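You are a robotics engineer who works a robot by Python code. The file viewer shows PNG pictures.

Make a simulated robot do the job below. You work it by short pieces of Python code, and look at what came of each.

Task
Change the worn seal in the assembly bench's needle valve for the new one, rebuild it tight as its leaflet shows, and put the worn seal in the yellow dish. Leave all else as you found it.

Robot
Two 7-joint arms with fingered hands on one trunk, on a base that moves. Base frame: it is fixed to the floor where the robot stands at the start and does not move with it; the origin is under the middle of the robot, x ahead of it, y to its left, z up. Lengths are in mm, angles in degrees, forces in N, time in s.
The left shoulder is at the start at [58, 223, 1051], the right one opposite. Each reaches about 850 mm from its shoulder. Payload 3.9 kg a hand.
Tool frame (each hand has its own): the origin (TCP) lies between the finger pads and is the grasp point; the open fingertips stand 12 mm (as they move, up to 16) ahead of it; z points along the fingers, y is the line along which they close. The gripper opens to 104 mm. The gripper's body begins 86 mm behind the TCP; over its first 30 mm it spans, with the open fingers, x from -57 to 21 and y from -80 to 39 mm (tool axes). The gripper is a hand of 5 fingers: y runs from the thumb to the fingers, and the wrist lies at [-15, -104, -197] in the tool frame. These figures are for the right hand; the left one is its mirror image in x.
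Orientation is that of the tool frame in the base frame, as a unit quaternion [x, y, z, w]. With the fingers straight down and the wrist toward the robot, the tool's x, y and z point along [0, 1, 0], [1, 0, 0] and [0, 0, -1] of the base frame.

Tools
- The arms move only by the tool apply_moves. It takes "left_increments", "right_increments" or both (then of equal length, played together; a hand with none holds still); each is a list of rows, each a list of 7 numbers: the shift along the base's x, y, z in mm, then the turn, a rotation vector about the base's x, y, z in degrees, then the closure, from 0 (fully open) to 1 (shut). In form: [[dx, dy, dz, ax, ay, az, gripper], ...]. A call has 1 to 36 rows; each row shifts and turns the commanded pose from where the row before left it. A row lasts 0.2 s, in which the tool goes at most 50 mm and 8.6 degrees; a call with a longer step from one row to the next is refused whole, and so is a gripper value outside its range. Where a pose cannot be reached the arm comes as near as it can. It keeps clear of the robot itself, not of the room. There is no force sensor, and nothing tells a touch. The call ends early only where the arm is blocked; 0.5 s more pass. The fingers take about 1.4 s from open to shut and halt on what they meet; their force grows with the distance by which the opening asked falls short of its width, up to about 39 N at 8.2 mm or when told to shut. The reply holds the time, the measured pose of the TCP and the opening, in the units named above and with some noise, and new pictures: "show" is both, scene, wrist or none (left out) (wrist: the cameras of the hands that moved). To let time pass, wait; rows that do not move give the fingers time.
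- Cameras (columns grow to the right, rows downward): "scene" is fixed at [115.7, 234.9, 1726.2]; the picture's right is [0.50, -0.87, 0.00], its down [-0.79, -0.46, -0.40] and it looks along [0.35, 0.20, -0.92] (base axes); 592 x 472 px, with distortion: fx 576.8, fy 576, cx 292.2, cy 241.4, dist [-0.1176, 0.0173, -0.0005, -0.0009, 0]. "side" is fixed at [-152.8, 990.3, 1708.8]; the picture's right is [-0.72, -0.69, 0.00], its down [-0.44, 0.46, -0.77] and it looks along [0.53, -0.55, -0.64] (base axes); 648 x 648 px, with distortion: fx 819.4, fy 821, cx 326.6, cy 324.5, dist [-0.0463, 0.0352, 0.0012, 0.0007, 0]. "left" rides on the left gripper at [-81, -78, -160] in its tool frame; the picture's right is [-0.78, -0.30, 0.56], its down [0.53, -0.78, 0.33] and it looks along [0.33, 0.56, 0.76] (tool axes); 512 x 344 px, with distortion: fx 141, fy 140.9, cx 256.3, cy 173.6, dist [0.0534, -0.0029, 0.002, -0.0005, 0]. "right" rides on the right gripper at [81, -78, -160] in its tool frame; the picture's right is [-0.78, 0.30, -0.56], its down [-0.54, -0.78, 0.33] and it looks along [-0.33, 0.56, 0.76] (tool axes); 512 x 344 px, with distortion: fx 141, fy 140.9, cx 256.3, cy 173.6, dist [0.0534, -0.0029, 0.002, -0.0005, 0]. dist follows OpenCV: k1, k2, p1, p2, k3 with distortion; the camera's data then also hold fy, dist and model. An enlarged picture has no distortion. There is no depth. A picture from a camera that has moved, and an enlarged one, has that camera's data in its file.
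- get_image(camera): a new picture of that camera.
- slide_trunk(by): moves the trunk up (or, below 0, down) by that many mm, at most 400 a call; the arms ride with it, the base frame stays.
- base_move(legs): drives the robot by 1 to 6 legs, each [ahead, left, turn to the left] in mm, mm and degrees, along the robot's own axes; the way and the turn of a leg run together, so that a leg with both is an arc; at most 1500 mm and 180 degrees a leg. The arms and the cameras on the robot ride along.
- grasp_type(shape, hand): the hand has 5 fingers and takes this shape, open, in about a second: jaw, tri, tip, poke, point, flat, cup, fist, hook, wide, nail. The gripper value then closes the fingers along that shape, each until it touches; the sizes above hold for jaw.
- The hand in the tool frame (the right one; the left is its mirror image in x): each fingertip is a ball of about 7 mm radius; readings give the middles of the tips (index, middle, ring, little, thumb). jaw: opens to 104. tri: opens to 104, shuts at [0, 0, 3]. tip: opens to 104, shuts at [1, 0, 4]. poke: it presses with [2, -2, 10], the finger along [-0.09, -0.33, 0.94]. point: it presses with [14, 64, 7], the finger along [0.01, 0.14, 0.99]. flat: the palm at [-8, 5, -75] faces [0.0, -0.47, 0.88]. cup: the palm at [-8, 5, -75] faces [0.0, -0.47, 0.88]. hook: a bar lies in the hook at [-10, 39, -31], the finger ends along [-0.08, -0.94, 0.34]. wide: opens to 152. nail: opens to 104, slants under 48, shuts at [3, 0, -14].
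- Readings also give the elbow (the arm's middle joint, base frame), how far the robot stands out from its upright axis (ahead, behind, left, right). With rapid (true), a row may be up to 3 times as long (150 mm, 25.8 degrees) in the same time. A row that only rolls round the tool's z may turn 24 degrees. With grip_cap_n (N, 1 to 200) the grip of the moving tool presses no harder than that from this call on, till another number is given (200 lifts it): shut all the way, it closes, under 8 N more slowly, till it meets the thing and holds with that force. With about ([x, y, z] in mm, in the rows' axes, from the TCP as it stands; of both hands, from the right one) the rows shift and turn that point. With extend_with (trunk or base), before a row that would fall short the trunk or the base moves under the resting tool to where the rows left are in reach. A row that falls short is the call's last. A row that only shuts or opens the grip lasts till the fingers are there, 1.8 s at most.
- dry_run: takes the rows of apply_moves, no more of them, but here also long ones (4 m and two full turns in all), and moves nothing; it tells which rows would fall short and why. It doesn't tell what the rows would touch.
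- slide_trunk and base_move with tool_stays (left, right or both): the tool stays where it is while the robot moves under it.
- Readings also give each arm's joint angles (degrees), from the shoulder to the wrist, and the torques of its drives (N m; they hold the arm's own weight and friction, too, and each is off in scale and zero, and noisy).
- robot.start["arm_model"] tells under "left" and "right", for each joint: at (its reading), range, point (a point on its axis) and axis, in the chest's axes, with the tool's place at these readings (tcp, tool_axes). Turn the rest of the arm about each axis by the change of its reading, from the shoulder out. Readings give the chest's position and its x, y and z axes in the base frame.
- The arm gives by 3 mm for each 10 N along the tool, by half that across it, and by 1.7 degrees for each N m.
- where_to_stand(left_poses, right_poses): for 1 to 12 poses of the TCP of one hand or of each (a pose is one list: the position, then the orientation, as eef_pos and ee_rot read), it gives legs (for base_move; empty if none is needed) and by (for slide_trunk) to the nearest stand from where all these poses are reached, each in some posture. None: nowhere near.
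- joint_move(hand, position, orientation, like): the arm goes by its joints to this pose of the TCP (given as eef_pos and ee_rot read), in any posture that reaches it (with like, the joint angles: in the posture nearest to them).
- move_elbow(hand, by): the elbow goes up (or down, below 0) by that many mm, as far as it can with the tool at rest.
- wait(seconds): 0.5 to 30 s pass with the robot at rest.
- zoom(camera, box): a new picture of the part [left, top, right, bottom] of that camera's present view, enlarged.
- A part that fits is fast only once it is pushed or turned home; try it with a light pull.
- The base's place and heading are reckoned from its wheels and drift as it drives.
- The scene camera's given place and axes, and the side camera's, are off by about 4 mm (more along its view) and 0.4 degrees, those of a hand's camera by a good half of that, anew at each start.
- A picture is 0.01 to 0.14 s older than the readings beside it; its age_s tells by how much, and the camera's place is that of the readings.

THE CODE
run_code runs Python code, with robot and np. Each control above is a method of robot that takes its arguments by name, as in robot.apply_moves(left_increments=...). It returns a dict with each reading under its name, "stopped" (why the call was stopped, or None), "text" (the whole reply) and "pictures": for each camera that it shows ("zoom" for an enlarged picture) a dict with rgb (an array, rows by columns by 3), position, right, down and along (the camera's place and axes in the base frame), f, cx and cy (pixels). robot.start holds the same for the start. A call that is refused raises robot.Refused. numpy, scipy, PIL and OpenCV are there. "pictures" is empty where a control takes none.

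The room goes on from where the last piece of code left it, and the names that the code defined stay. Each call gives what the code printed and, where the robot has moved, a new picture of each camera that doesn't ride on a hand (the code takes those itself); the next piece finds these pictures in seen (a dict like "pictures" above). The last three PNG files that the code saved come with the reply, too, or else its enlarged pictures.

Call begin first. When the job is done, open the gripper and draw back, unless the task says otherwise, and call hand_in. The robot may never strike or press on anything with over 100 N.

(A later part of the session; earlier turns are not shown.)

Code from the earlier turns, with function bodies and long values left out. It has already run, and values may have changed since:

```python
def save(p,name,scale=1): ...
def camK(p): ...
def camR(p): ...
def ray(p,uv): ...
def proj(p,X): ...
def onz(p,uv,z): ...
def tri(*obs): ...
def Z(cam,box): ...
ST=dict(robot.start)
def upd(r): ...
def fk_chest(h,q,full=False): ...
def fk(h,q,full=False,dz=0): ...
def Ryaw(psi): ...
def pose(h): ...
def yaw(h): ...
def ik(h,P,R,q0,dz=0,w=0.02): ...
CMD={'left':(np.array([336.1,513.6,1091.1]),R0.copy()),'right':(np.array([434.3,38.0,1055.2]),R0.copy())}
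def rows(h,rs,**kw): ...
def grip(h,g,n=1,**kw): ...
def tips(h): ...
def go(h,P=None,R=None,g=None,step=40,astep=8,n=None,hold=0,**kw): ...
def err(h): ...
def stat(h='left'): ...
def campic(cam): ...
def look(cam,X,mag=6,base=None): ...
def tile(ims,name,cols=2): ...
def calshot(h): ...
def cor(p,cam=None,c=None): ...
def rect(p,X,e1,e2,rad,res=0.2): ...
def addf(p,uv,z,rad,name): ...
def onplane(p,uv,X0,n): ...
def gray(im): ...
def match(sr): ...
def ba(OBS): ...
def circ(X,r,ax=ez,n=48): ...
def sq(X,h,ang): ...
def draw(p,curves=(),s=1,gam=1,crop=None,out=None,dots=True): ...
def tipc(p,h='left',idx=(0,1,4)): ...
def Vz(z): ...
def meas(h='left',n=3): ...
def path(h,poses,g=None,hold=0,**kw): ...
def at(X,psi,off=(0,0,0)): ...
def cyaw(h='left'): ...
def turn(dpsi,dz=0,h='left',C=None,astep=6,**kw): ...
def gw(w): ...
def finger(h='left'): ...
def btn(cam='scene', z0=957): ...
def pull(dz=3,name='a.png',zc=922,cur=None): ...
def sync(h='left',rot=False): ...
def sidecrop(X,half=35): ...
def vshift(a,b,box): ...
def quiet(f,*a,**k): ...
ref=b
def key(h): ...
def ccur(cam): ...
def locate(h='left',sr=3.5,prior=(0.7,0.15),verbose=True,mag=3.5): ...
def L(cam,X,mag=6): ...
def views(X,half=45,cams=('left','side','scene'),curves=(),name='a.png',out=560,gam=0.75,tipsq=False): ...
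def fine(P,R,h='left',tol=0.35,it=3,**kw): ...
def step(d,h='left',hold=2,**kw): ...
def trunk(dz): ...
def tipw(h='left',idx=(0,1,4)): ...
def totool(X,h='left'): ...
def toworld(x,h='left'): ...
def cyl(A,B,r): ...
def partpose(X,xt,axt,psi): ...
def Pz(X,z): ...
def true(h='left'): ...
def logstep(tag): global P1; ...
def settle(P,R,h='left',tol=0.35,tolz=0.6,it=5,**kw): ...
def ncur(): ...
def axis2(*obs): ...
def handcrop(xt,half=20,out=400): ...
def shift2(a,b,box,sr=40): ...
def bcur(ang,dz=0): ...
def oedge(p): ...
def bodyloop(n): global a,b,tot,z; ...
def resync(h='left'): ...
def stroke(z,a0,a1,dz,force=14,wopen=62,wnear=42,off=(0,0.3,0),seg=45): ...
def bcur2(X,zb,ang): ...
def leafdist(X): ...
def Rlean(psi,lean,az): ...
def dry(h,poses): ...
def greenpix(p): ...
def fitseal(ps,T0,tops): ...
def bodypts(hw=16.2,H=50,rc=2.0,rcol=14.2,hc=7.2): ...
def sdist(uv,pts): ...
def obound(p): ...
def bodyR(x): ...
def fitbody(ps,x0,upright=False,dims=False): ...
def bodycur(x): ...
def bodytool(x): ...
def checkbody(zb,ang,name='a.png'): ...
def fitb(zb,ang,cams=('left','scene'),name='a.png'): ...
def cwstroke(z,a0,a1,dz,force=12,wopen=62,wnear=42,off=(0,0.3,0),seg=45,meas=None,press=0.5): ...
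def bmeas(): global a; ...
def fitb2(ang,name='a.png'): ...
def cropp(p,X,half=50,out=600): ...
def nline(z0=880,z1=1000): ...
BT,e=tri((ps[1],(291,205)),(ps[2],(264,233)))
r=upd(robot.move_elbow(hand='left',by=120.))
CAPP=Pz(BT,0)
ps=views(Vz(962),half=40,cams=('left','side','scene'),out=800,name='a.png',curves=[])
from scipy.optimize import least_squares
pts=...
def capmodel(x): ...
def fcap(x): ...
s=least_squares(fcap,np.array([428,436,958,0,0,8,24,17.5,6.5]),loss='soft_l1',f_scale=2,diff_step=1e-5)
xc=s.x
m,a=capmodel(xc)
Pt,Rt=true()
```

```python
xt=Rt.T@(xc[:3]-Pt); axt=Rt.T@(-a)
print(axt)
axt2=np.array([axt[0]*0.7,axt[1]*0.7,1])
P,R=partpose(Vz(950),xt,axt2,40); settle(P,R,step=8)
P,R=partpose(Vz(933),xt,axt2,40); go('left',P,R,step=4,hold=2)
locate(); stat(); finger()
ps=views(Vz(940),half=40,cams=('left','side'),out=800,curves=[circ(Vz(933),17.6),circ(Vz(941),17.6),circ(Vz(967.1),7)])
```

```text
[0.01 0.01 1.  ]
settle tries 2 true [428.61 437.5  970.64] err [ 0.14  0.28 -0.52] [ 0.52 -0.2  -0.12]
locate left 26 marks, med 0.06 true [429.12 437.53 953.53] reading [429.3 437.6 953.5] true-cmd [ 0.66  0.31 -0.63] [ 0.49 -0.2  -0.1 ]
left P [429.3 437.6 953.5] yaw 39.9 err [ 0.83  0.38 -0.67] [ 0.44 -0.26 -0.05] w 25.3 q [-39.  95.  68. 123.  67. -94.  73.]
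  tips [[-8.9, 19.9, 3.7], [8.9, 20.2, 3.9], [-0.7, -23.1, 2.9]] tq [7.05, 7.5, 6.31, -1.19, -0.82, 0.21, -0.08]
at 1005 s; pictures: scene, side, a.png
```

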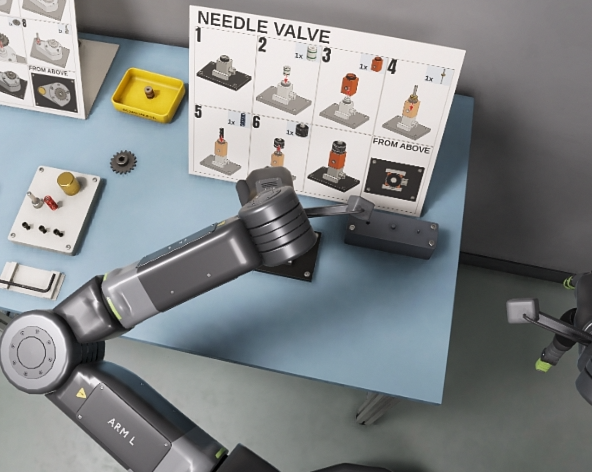

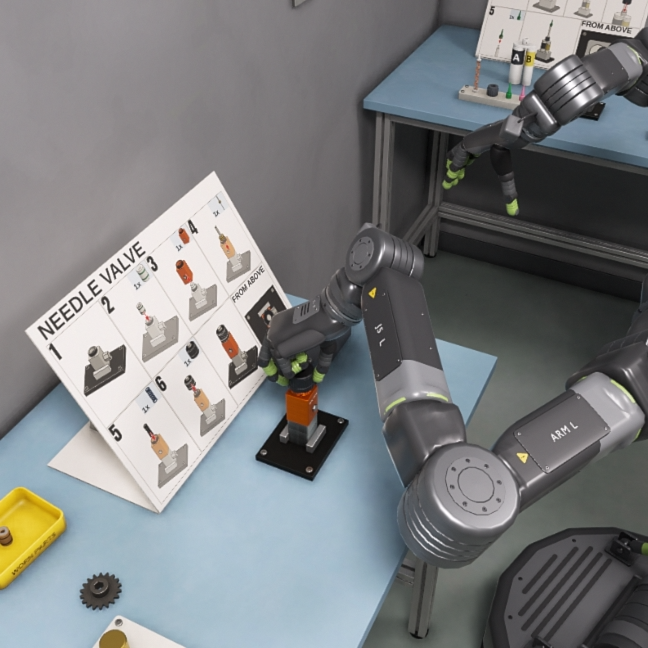

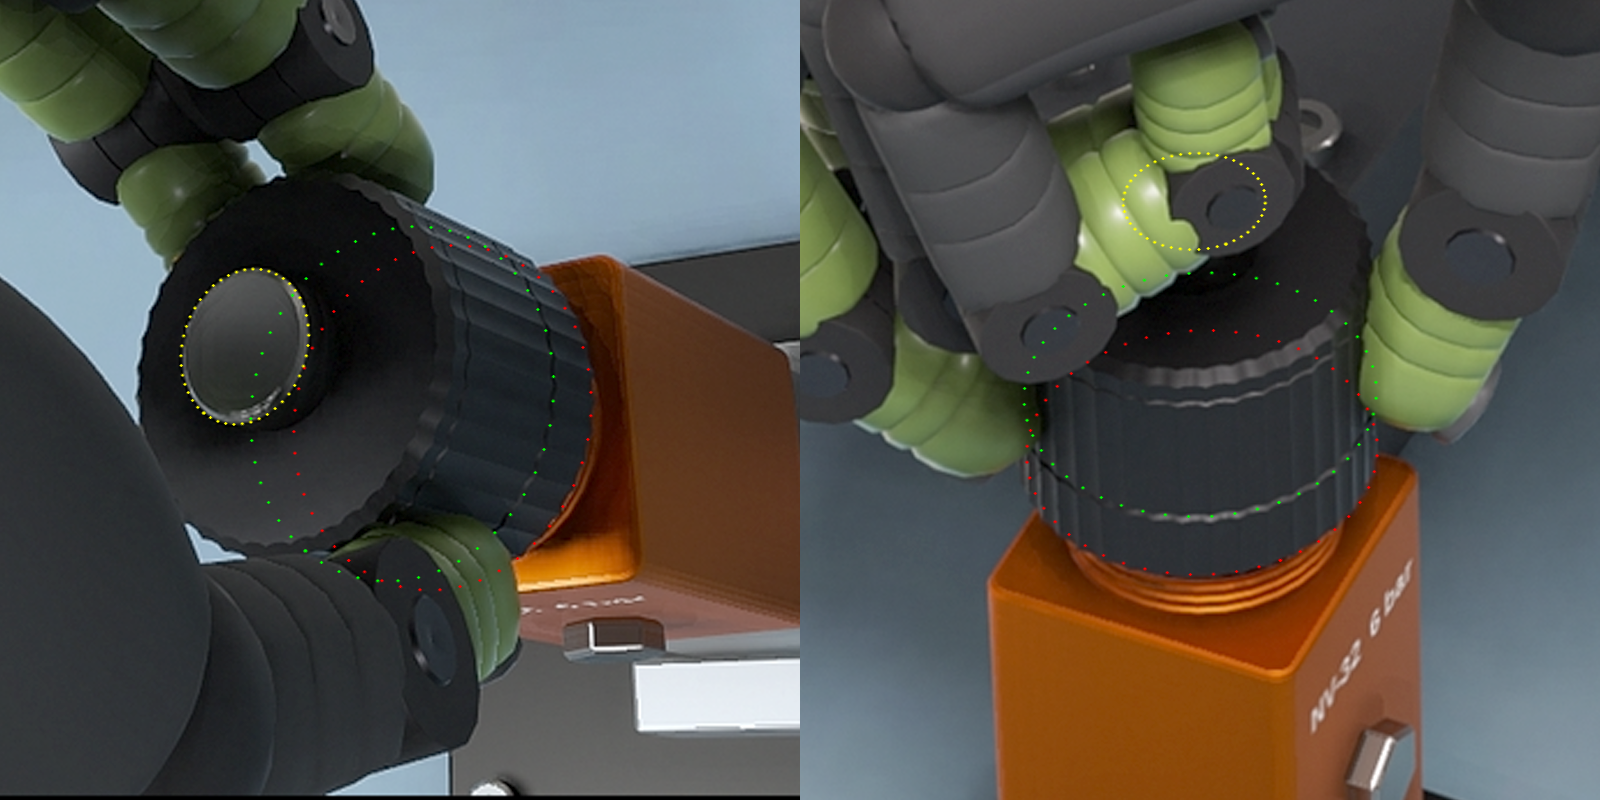

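```python
P,R=partpose(Vz(926.3),xt,axt2,40); go('left',P,R,step=2,hold=2)
locate(); stat(); finger()
ps=views(Vz(935),half=40,cams=('left','side'),out=800,curves=[circ(Vz(926.5),17.6),circ(Vz(934.5),17.6),circ(Vz(960.6),7)])
```

```text
locate left 26 marks, med 0.07 true [428.76 437.43 947.99] reading [427.8 436.5 948.4] true-cmd [0.3  0.21 0.52] [ 0.52 -0.26 -0.18]
left P [427.8 436.5 948.4] yaw 39.9 err [-0.67 -0.72  0.93] [ 0.55 -0.31 -0.05] w 25.3 q [-39.  94.  67. 123.  66. -94.  73.]
  tips [[-8.3, 19.4, 4.4], [8.9, 20.2, 3.9], [-0.7, -23.1, 2.9]] tq [6.54, 6.87, 5.75, -1.47, -0.9, 0.2, -0.09]
at 1006 s; pictures: scene, side, a.png
```

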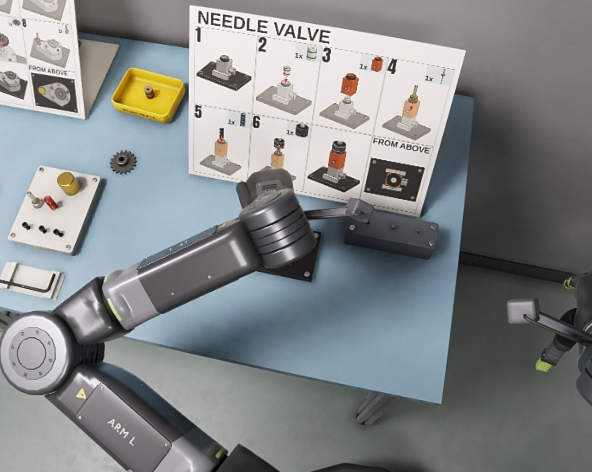

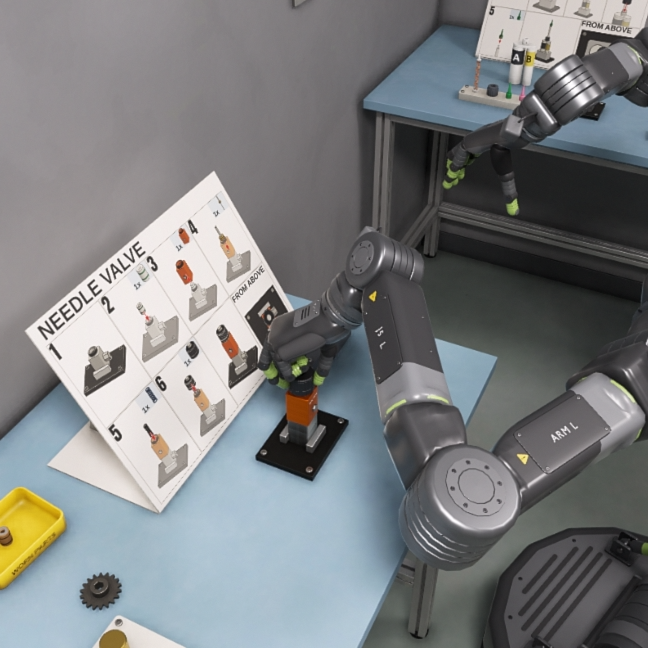

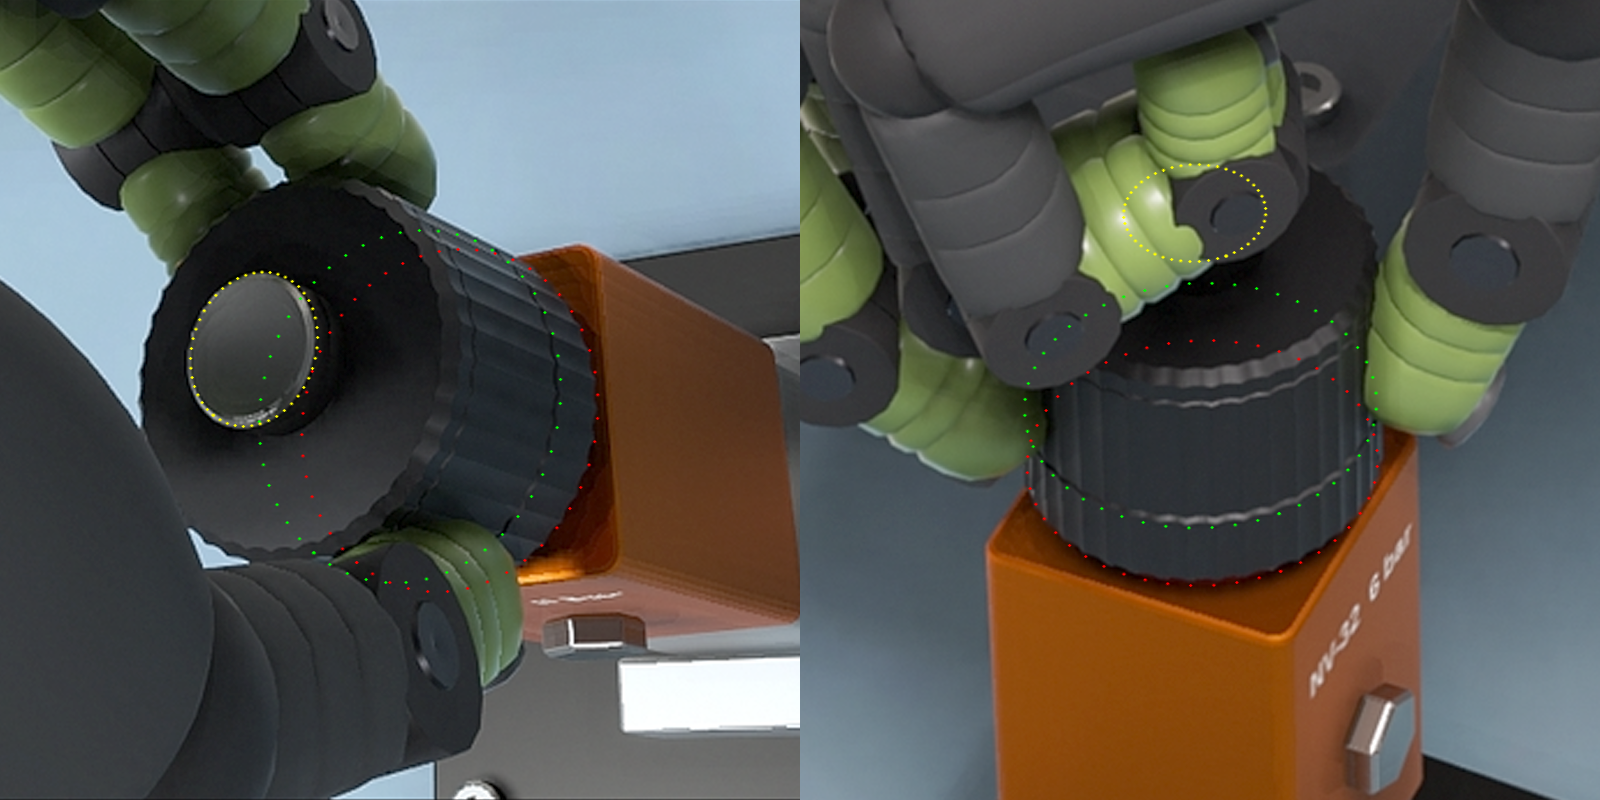

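```python
P,R=partpose(Vz(924.6),xt,axt2,40); go('left',P,R,step=2,hold=2)
locate(); stat(); finger()
ps=views(Vz(935),half=40,cams=('left','side'),out=800,curves=[circ(Vz(926.5),17.6),circ(Vz(934.5),17.6),circ(Vz(960.6),7)])
c0=sidecrop(Vz(927)); print(vshift(ref,c0,(230,305,330,355))); tile([ref,c0],'b.png',2)
```

```text
locate left 26 marks, med 0.08 true [428.91 437.4  947.64] reading [427.9 436.5 948. ] true-cmd [0.44 0.18 1.87] [ 0.41 -0.18 -0.09]
left P [427.9 436.5 948. ] yaw 39.8 err [-0.57 -0.72  2.23] [ 0.44 -0.26 -0.16] w 25.2 q [-39.  94.  67. 123.  67. -94.  73.]
  tips [[-8.3, 19.4, 4.4], [8.9, 20.2, 3.9], [-0.7, -23.1, 2.9]] tq [5.7, 6.96, 4.41, -1.32, -0.54, -0.05, -0.13]
(1.7123287671232876, 0.9297055006027222)
at 1007 s; pictures: scene, side, a.png, b.png
```

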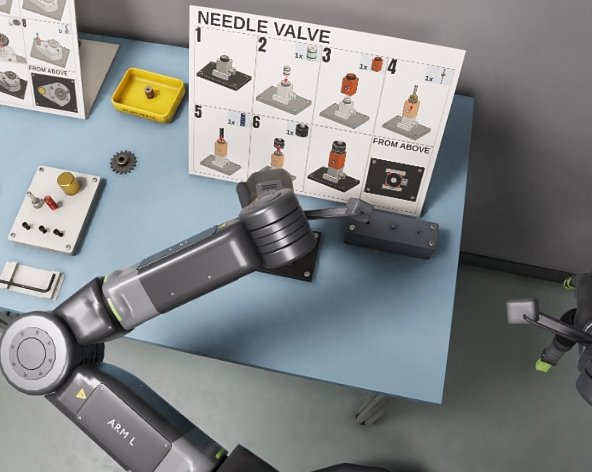

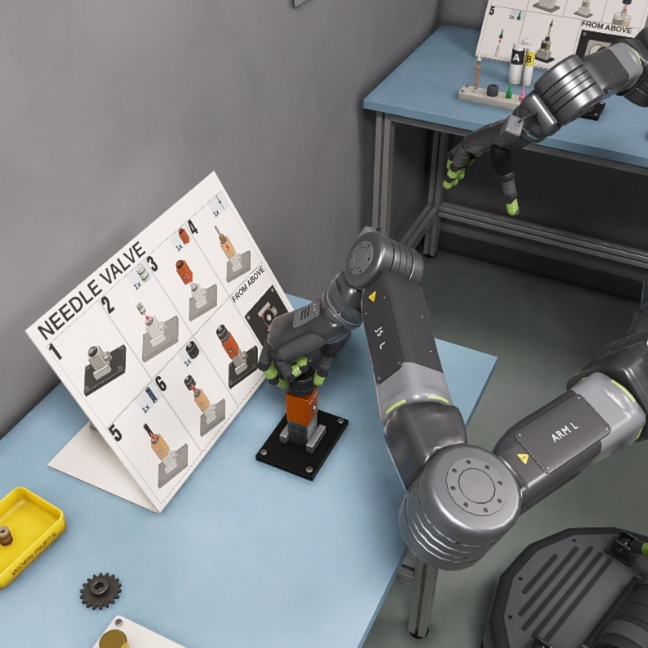

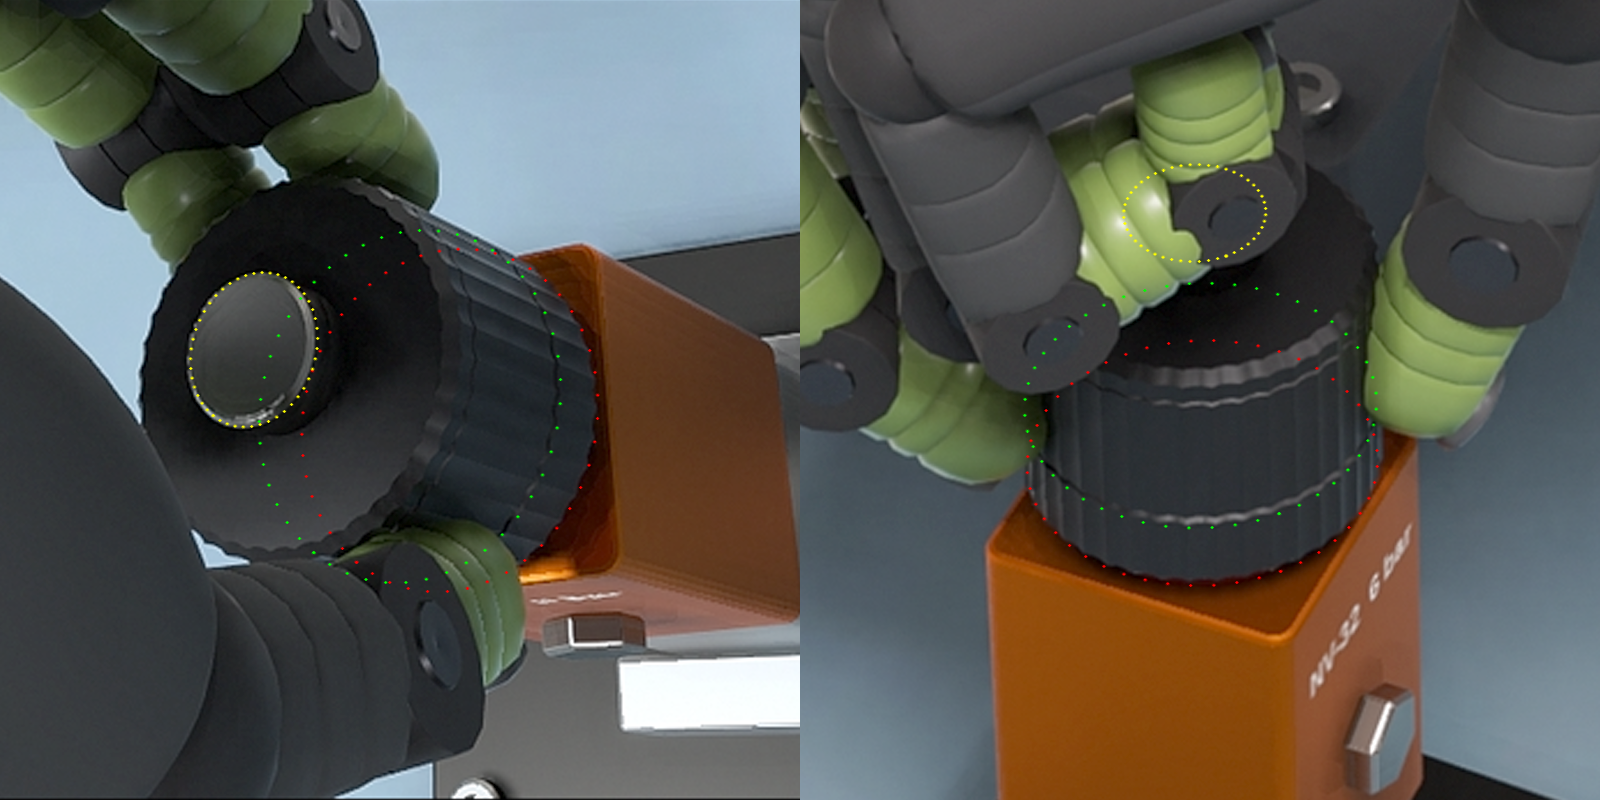

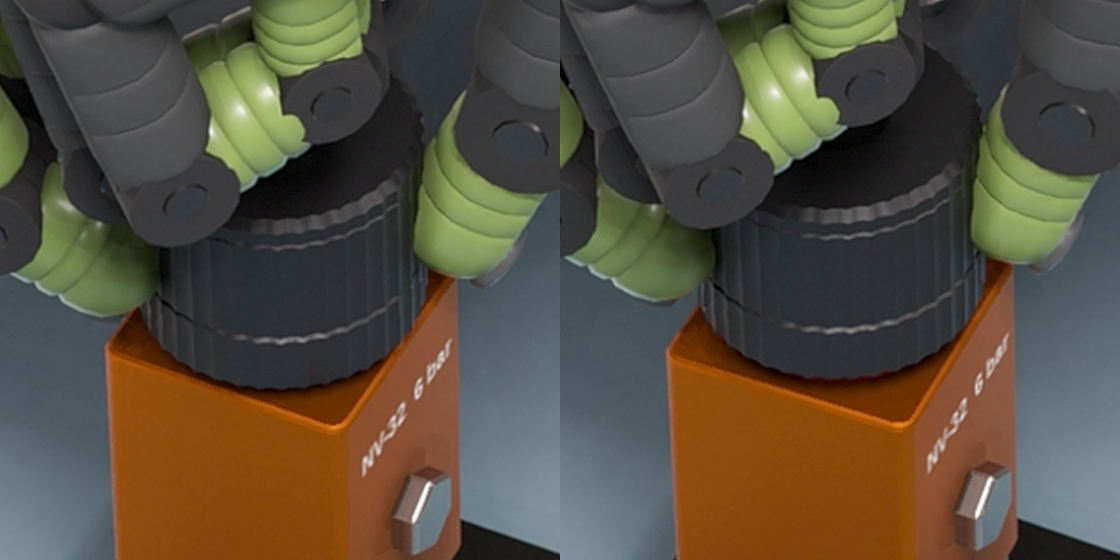

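```python
for k in range(3):
    r=turn(-30,0.2 if k==0 else -0.1,astep=4,hold=1); stat(); finger()
locate()
ps=views(Vz(935),half=40,cams=('left','side','scene'),out=600,curves=[circ(Vz(926.5),17.6),circ(Vz(934.5),17.6),circ(Vz(960.6),7)])
```

```text
left P [428.3 436.1 947.9] yaw 10.0 err [-0.53 -0.75  1.93] [-0.07 -0.42 -0.02] w 25.2 q [-36.  87.  65. 120.  76. -78.  37.]
  tips [[-8.3, 19.4, 4.4], [8.9, 20.2, 3.9], [-1.7, -23.1, 2.6]] tq [5.24, 8.0, 5.4, -0.02, -0.32, 0.66, -0.07]
left P [428.7 435.9 948.1] yaw -20.0 err [-0.26 -0.44  2.23] [ 0.26 -0.36  0.05] w 25.1 q [-34.  86.  63. 110.  96. -73.  -2.]
  tips [[-8.0, 18.5, 3.8], [8.9, 20.2, 3.9], [0.3, -23.6, 3.5]] tq [5.58, 9.48, 5.18, -0.5, -0.07, 0.75, -0.13]
left P [428.4 435.4 947.9] yaw -49.6 err [-0.42 -0.43  2.13] [-0.16 -0.47  0.39] w 25.1 q [-34.  92.  59.  98. 117. -77. -40.]
  tips [[-8.0, 18.5, 3.8], [8.9, 20.2, 3.9], [0.3, -23.6, 3.5]] tq [6.48, 9.58, 5.3, 0.21, 0.37, 0.42, -0.09]
locate left 15 marks, med 0.10 true [428.59 435.04 947.38] reading [428.4 435.4 947.9] true-cmd [-0.24 -0.8   1.61] [-0.16 -0.48  0.65]
at 1013 s; pictures: scene, side, a.png
```

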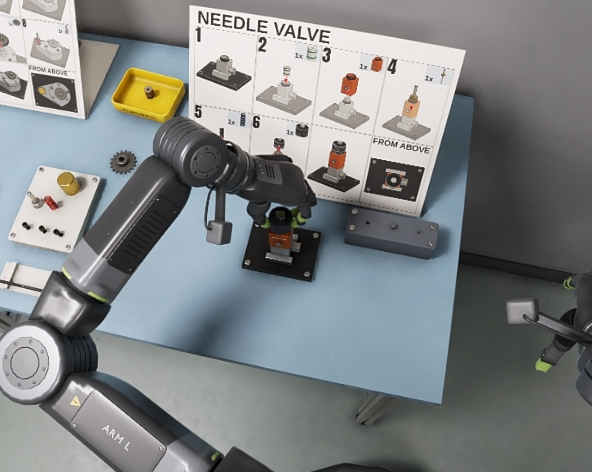

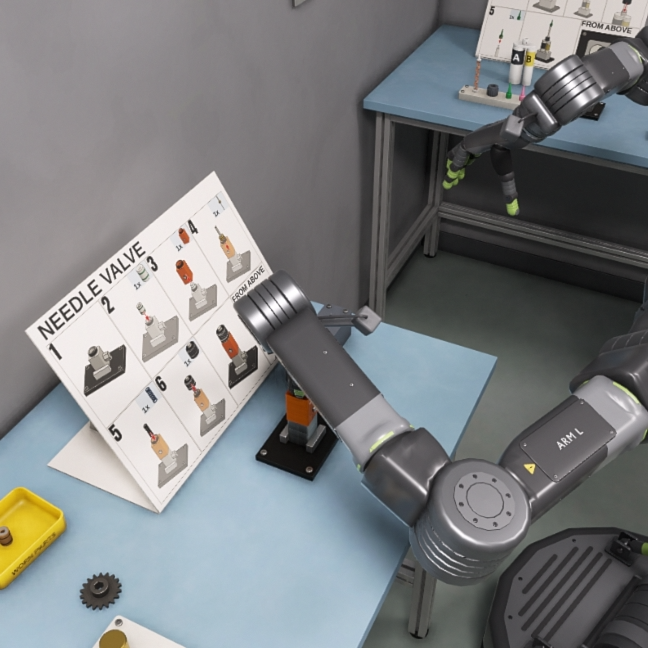

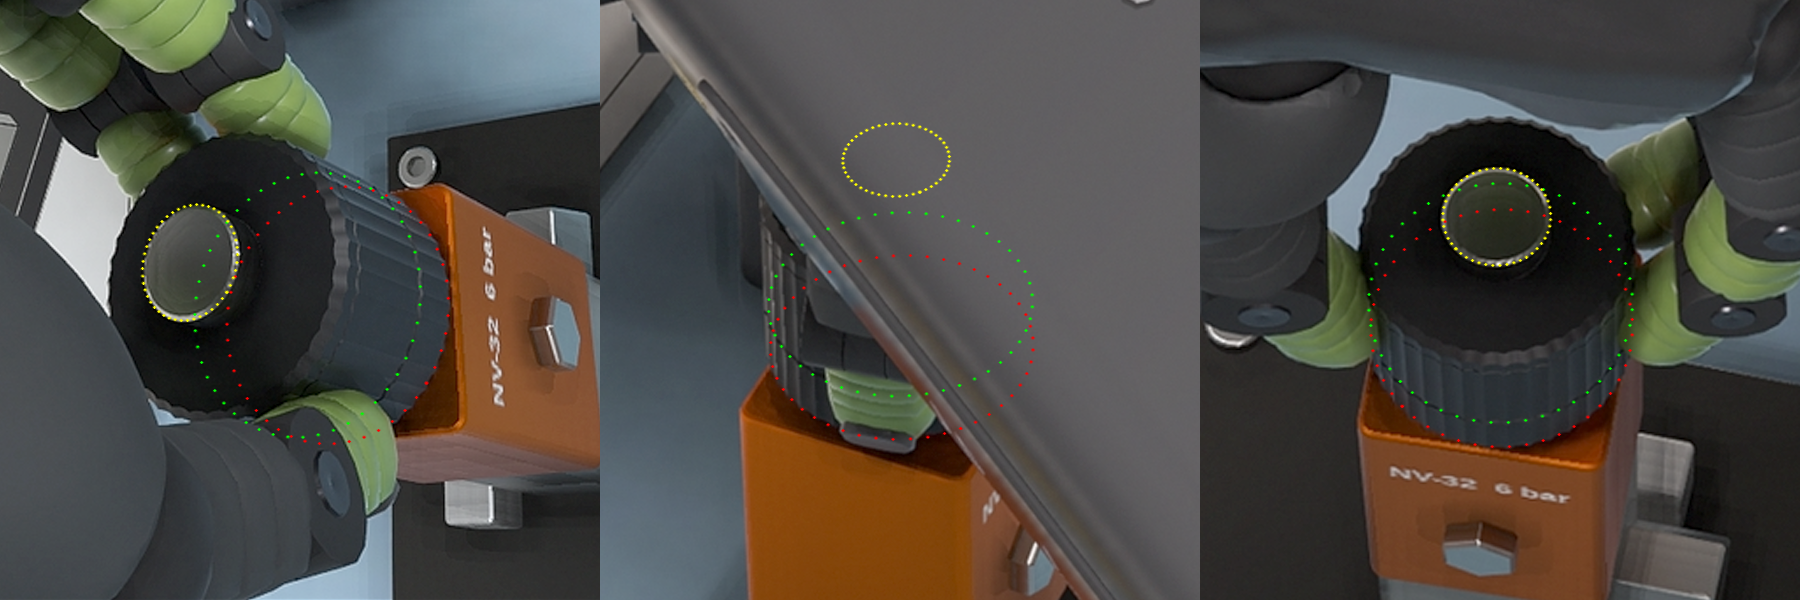

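```python
P0=CMD['left'][0].copy()
go('left',P0+[0,0,4.2],n=3,hold=2); locate(); stat(); finger()
ps=views(Vz(935),half=40,cams=('left','scene'),out=700,curves=[circ(Vz(926.5),17.6),circ(Vz(934.5),17.6),circ(Vz(960.6),7)])
go('left',P0+[0,0,1.2],n=2,hold=2); locate(); stat()
```

```text
locate left 16 marks, med 0.13 true [428.63 435.16 948.18] reading [428.4 435.5 948.6] true-cmd [-0.2  -0.67 -1.79] [-0.17 -0.17  0.05]
left P [428.4 435.5 948.6] yaw -49.8 err [-0.42 -0.33 -1.37] [-0.09 -0.33  0.24] w 25.1 q [-34.  92.  59.  98. 117. -77. -40.]
  tips [[-7.9, 20.4, 4.4], [8.9, 20.2, 3.9], [0.3, -23.6, 3.5]] tq [8.89, 9.86, 8.14, 0.09, 0.93, 0.86, 0.02]
locate left 15 marks, med 0.07 true [428.53 434.86 947.63] reading [428.6 435.3 947.8] true-cmd [-0.29 -0.97  0.66] [-0.18 -0.42  0.09]
left P [428.6 435.3 947.8] yaw -49.8 err [-0.22 -0.53  0.83] [-0.16 -0.47  0.24] w 25.1 q [-34.  92.  59.  98. 117. -77. -40.]
at 1015 s; pictures: scene, side, a.png
```

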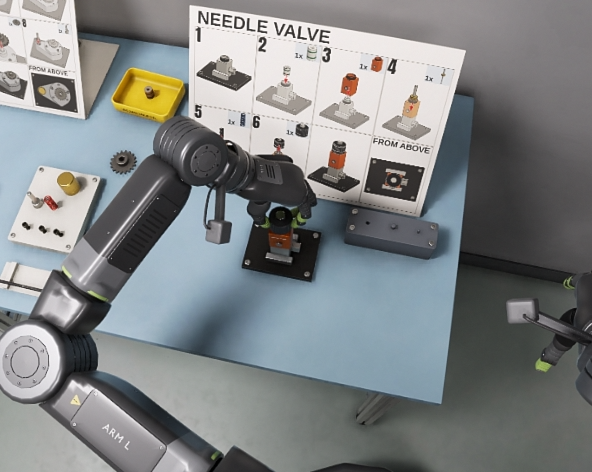

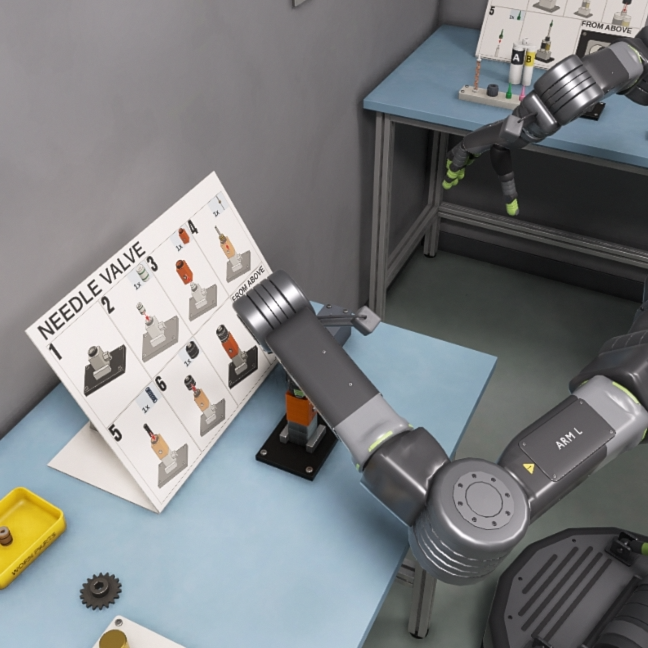

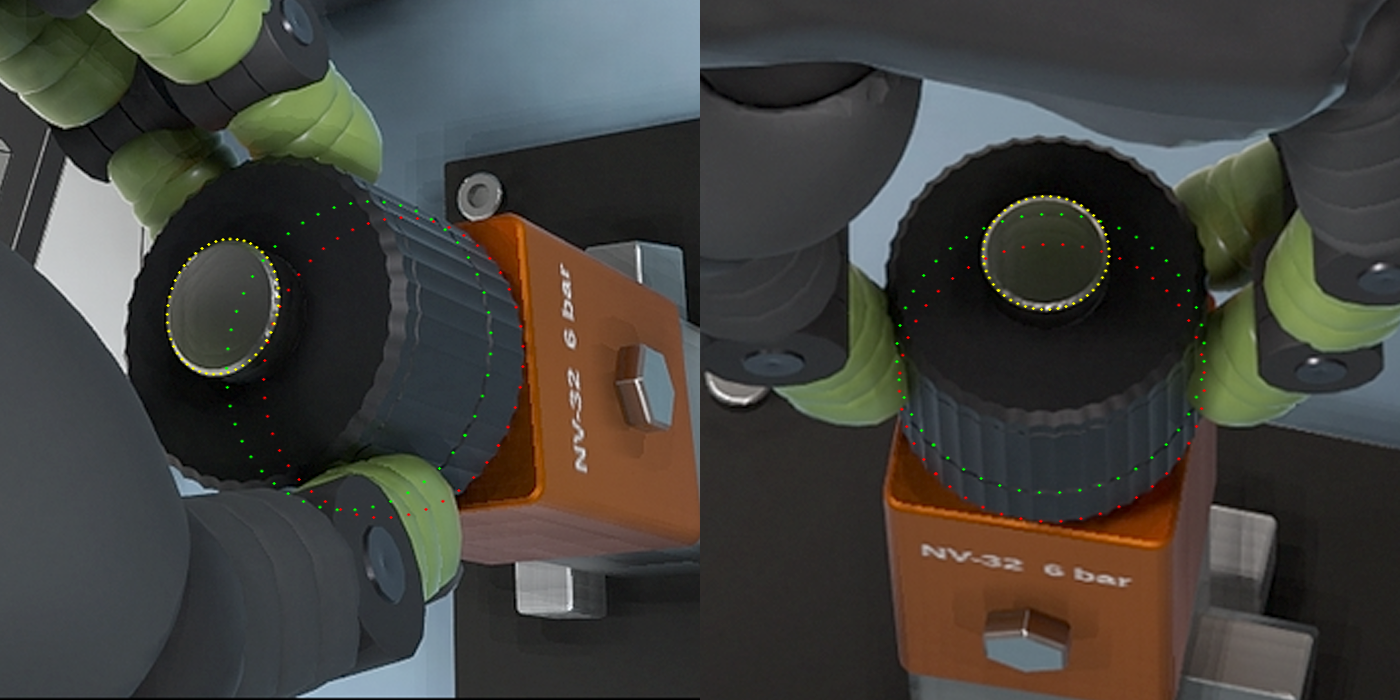

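```python
tot=90; crops=[]
def meas():
    c=sidecrop(Vz(927)); crops.append(c); return vshift(ref,c,(230,305,330,355))
for k in range(4):
    z=946-tot/360*1.5
    m=quiet(cwstroke,z,40,-50,-0.38,force=12,wopen=56,off=(0,-0.3,0),meas=meas)
    print('before stroke: turned',tot,'rise vs ref %.2f (%.2f)'%m,'expected %.2f'%(1.69-tot/240)); tot+=90; stat(); finger()
tile(crops,'a.png',4)
```

```text
before stroke: turned 90 rise vs ref 1.37 (0.92) expected 1.31
left P [427.8 436.2 946.1] yaw -50.0 err [-0.3   0.29  1.18] [-0.1  -0.4  -0.01] w 28.3 q [-26.  91.  50.  98. 117. -76. -41.]
  tips [[-9.2, 19.9, 3.9], [9.7, 19.9, 3.9], [0.1, -23.1, 3.6]] tq [5.86, 10.68, 6.02, -0.29, 0.46, 0.03, 0.01]
before stroke: turned 180 rise vs ref 1.03 (0.96) expected 0.94
left P [428.4 434.7 945.3] yaw -49.8 err [ 0.26 -1.42  0.93] [-0.28 -0.23  0.24] w 29.3 q [-18.  91.  40.  98. 117. -75. -42.]
  tips [[-9.6, 20.1, 4.1], [8.2, 21.2, 3.9], [-1.2, -21.9, 2.9]] tq [6.6, 12.12, 6.28, -1.38, -0.05, 0.5, -0.19]
before stroke: turned 270 rise vs ref 0.68 (0.98) expected 0.56
left P [429.3 435.3 943.1] yaw -50.0 err [ 1.16 -0.82 -0.89] [-0.03 -0.25 -0.01] w 28.6 q [-13.  92.  35.  98. 118. -74. -42.]
  tips [[-8.2, 19.6, 4.3], [8.8, 20.1, 4.0], [0.0, -23.1, 3.0]] tq [6.72, 11.18, 6.21, 0.15, 0.24, -0.19, -0.04]
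before stroke: turned 360 rise vs ref 0.34 (0.99) expected 0.19
left P [427.6 435.1 944.6] yaw -50.0 err [-0.54 -1.02  0.98] [-0.22 -0.08 -0.01] w 25.9 q [ -8.  92.  31.  98. 118. -75. -41.]
  tips [[-9.0, 19.6, 3.4], [7.5, 19.9, 4.1], [-0.1, -23.6, 3.1]] tq [7.54, 13.04, 7.26, 0.04, 1.24, 0.93, -0.04]
at 1068 s; pictures: scene, side
```

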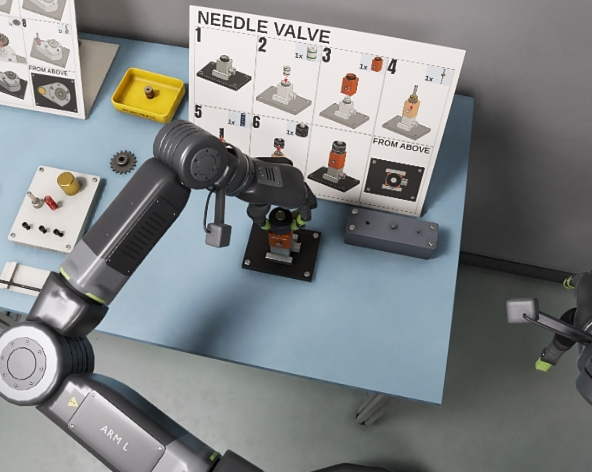

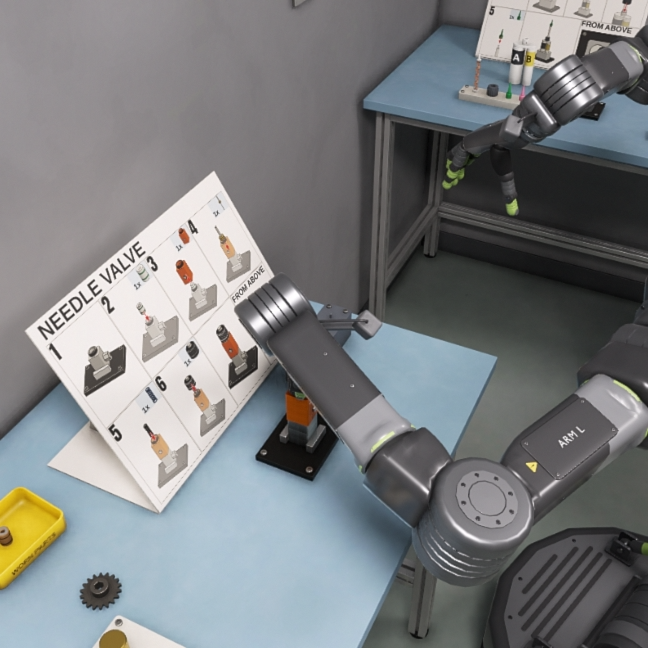

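```python
for k in range(6):
    z=946-tot/360*1.5
    m=quiet(cwstroke,z,40,-50,-0.38,force=12,wopen=56,off=(0,-0.3,0),meas=meas)
    print('before stroke: turned',tot,'rise vs ref %.2f (%.2f)'%m,'expected %.2f'%(1.69-tot/240)); tot+=90; stat(); finger()
tile(crops[-6:],'c.png',3)
```

```text
before stroke: turned 450 rise vs ref 0.00 (0.98) expected -0.19
left P [429.1 436.  943.7] yaw -49.9 err [ 0.96 -0.12  0.46] [-0.39 -0.26  0.09] w 27.9 q [ -8.  92.  30.  98. 118. -75. -42.]
  tips [[-8.6, 19.2, 4.6], [9.9, 19.7, 4.4], [-0.4, -22.4, 3.5]] tq [6.84, 12.57, 6.51, -0.83, 0.02, 0.56, -0.11]
before stroke: turned 540 rise vs ref -0.34 (0.97) expected -0.56
left P [427.3 434.7 943.4] yaw -50.1 err [-1.01 -1.63  0.99] [-0.25  0.03 -0.12] w 28.8 q [ -5.  92.  28.  98. 118. -75. -41.]
  tips [[-8.4, 19.4, 4.2], [9.2, 21.3, 3.4], [-0.5, -23.4, 3.2]] tq [6.51, 13.13, 6.5, -0.4, 0.3, 0.9, -0.07]
before stroke: turned 630 rise vs ref -0.68 (0.95) expected -0.94
left P [428.5 437.3 942.2] yaw -50.0 err [ 0.36  1.18 -0.29] [-0.18 -0.19 -0.01] w 27.2 q [ -4.  92.  25.  98. 118. -74. -42.]
  tips [[-9.5, 21.2, 4.8], [8.2, 20.0, 4.9], [-1.3, -23.2, 3.5]] tq [6.3, 12.65, 6.22, 0.08, 0.76, 0.16, -0.07]
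before stroke: turned 720 rise vs ref -1.03 (0.92) expected -1.31
left P [427.8 437.1 942. ] yaw -49.8 err [-0.34  0.98 -0.12] [-0.25  0.03  0.24] w 28.2 q [ -1.  92.  22.  98. 118. -74. -42.]
  tips [[-8.7, 21.2, 3.0], [8.8, 21.3, 4.0], [-0.6, -22.9, 2.7]] tq [7.92, 12.67, 7.23, -0.51, 0.17, 0.79, -0.08]
before stroke: turned 810 rise vs ref -1.54 (0.93) expected -1.69
left P [427.9 435.3 942.2] yaw -50.1 err [-0.24 -0.82  0.46] [-0.18 -0.19 -0.12] w 29.4 q [ -1.  93.  22.  98. 118. -73. -42.]
  tips [[-9.4, 20.4, 4.2], [8.9, 19.8, 2.9], [0.3, -23.6, 3.0]] tq [6.61, 12.62, 6.46, 0.0, 1.06, 0.94, -0.08]
before stroke: turned 900 rise vs ref -2.05 (0.95) expected -2.06
left P [428.1 435.6 941.5] yaw -50.1 err [-0.04 -0.52  0.13] [-0.47 -0.05 -0.12] w 28.1 q [  1.  93.  19.  98. 119. -73. -43.]
  tips [[-8.5, 20.0, 3.3], [7.7, 21.5, 3.7], [-1.3, -21.9, 2.2]] tq [6.42, 13.07, 6.46, -0.58, 0.56, 1.04, -0.14]
at 1145 s; pictures: scene, side, c.png
```

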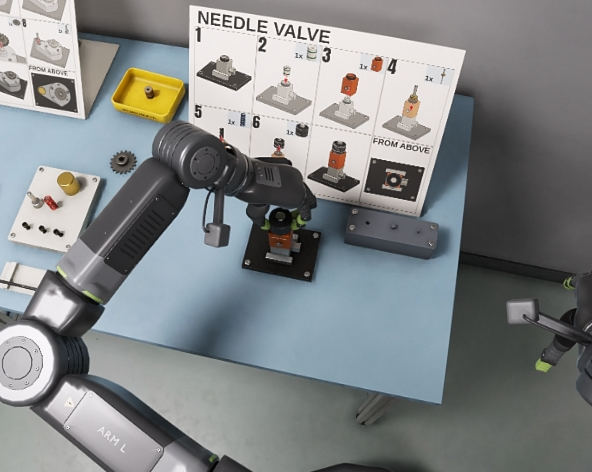

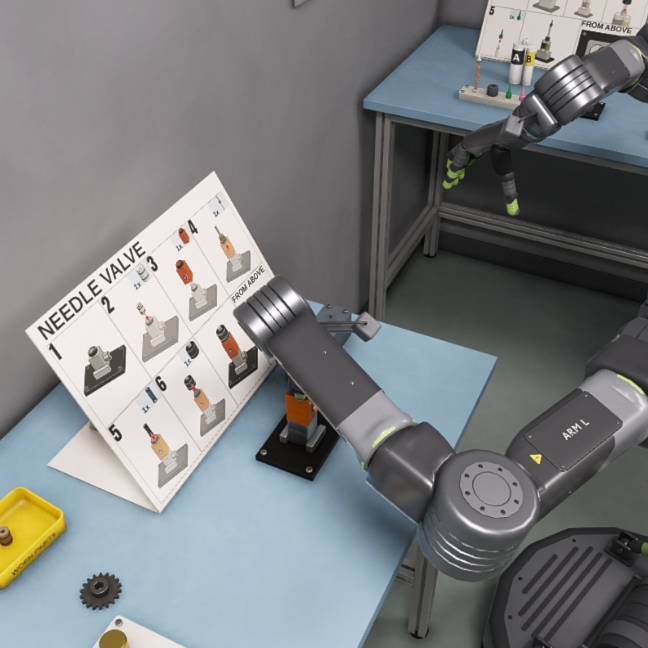

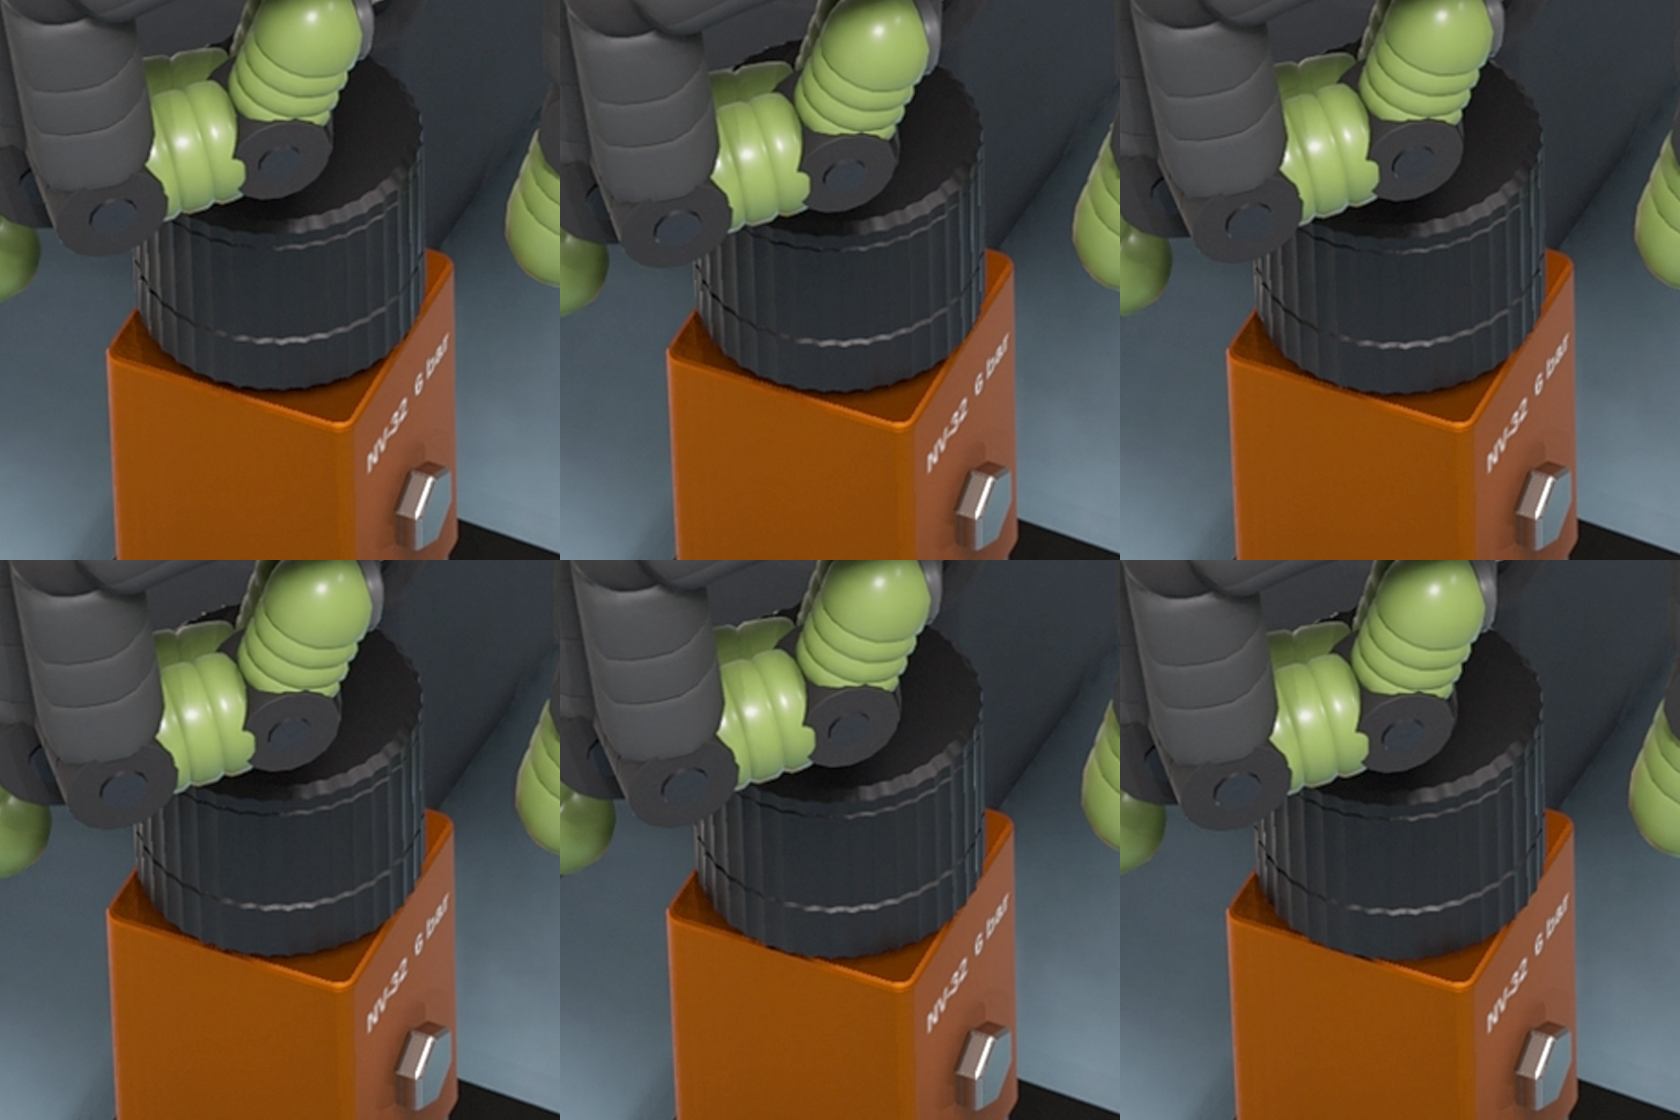

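```python
print({k:v for k,v in ST.items() if 'elbow' in k})
def slow(z,a0,a1,force,stepdeg=10,lim=-0.35,off=(0,-0.3,0)):
    grip('left',gw(56),2)
    P,R=at(Vz(z),a0,off); go('left',P,R,hold=2)
    e=resync()
    if np.linalg.norm(e)>0.6: go('left',P,R,hold=1)
    print('rise',meas())
    grip('left',gw(42),1); grip('left',1,3,grip_cap_n=force)
    n=int(round(abs(a1-a0)/stepdeg))
    for k in range(n):
        r=turn(-stepdeg,-0.04,astep=4,hold=1)
        if r['stopped']: raise RuntimeError('stopped')
        tq=ST['left_joint torques']; print('cmd %.0f yaw %.1f'%(cyaw(),yaw('left')),'w',ST['left_grip_width'],end=''); finger()
        if tq[6]<lim: break
slow(941.8,40,-50,15)
ps=views(Vz(930),half=40,cams=('left','scene'),out=700,curves=[circ(Vz(922),17.6),circ(Vz(930),17.6),circ(Vz(956.1),7)])
```

```text
{'left_elbow': [73.7, 550.1, 1081.6], 'right_elbow': [348.6, -277.3, 1198.7]}
rise (-2.397260273972603, 0.964005172252655)
cmd 30 yaw 30.3 w 29.7  tips [[-8.4, 21.8, 4.1], [9.7, 20.0, 2.9], [-1.0, -22.1, 3.0]] tq [6.39, 10.5, 5.68, -0.52, -0.31, 0.62, -0.09]
cmd 20 yaw 20.2 w 29.6  tips [[-8.1, 22.6, 4.0], [9.5, 20.4, 3.6], [0.3, -22.3, 2.8]] tq [6.29, 10.96, 5.93, 0.32, 0.06, 0.51, -0.11]
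cmd 10 yaw 10.0 w 28.7  tips [[-8.1, 22.6, 4.0], [9.2, 21.3, 4.3], [0.9, -22.5, 2.6]] tq [6.9, 11.82, 6.5, 0.58, -0.44, 0.76, -0.08]
cmd 0 yaw 0.2 w 27.9  tips [[-8.1, 22.6, 4.0], [9.2, 21.3, 4.3], [1.2, -20.6, 4.0]] tq [6.77, 11.7, 6.56, 0.8, 0.17, 0.87, -0.06]
cmd -10 yaw -9.7 w 28.1  tips [[-7.8, 21.1, 4.2], [9.2, 21.3, 4.3], [1.1, -22.8, 3.6]] tq [6.48, 11.49, 5.8, 0.56, 0.17, 1.06, -0.03]
cmd -20 yaw -20.1 w 28.3  tips [[-7.8, 21.1, 4.2], [8.7, 19.8, 4.3], [0.4, -22.3, 3.3]] tq [6.57, 12.3, 5.34, 0.8, 0.5, 1.05, -0.05]
cmd -30 yaw -29.9 w 28.2  tips [[-7.8, 21.1, 4.2], [10.0, 20.2, 3.7], [0.4, -22.3, 3.3]] tq [6.63, 12.29, 5.75, 0.97, 0.82, 0.68, 0.0]
cmd -40 yaw -39.6 w 28.2  tips [[-7.8, 21.1, 4.2], [10.0, 20.2, 3.7], [-1.0, -22.5, 3.6]] tq [7.33, 12.34, 6.55, 0.84, 1.09, 0.82, -0.01]
cmd -50 yaw -49.7 w 27.6  tips [[-7.8, 21.1, 4.2], [8.6, 20.4, 4.0], [-1.0, -22.5, 3.6]] tq [7.76, 12.31, 7.02, 0.8, 1.14, 0.44, 0.01]
at 1162 s; pictures: scene, side, a.png
```

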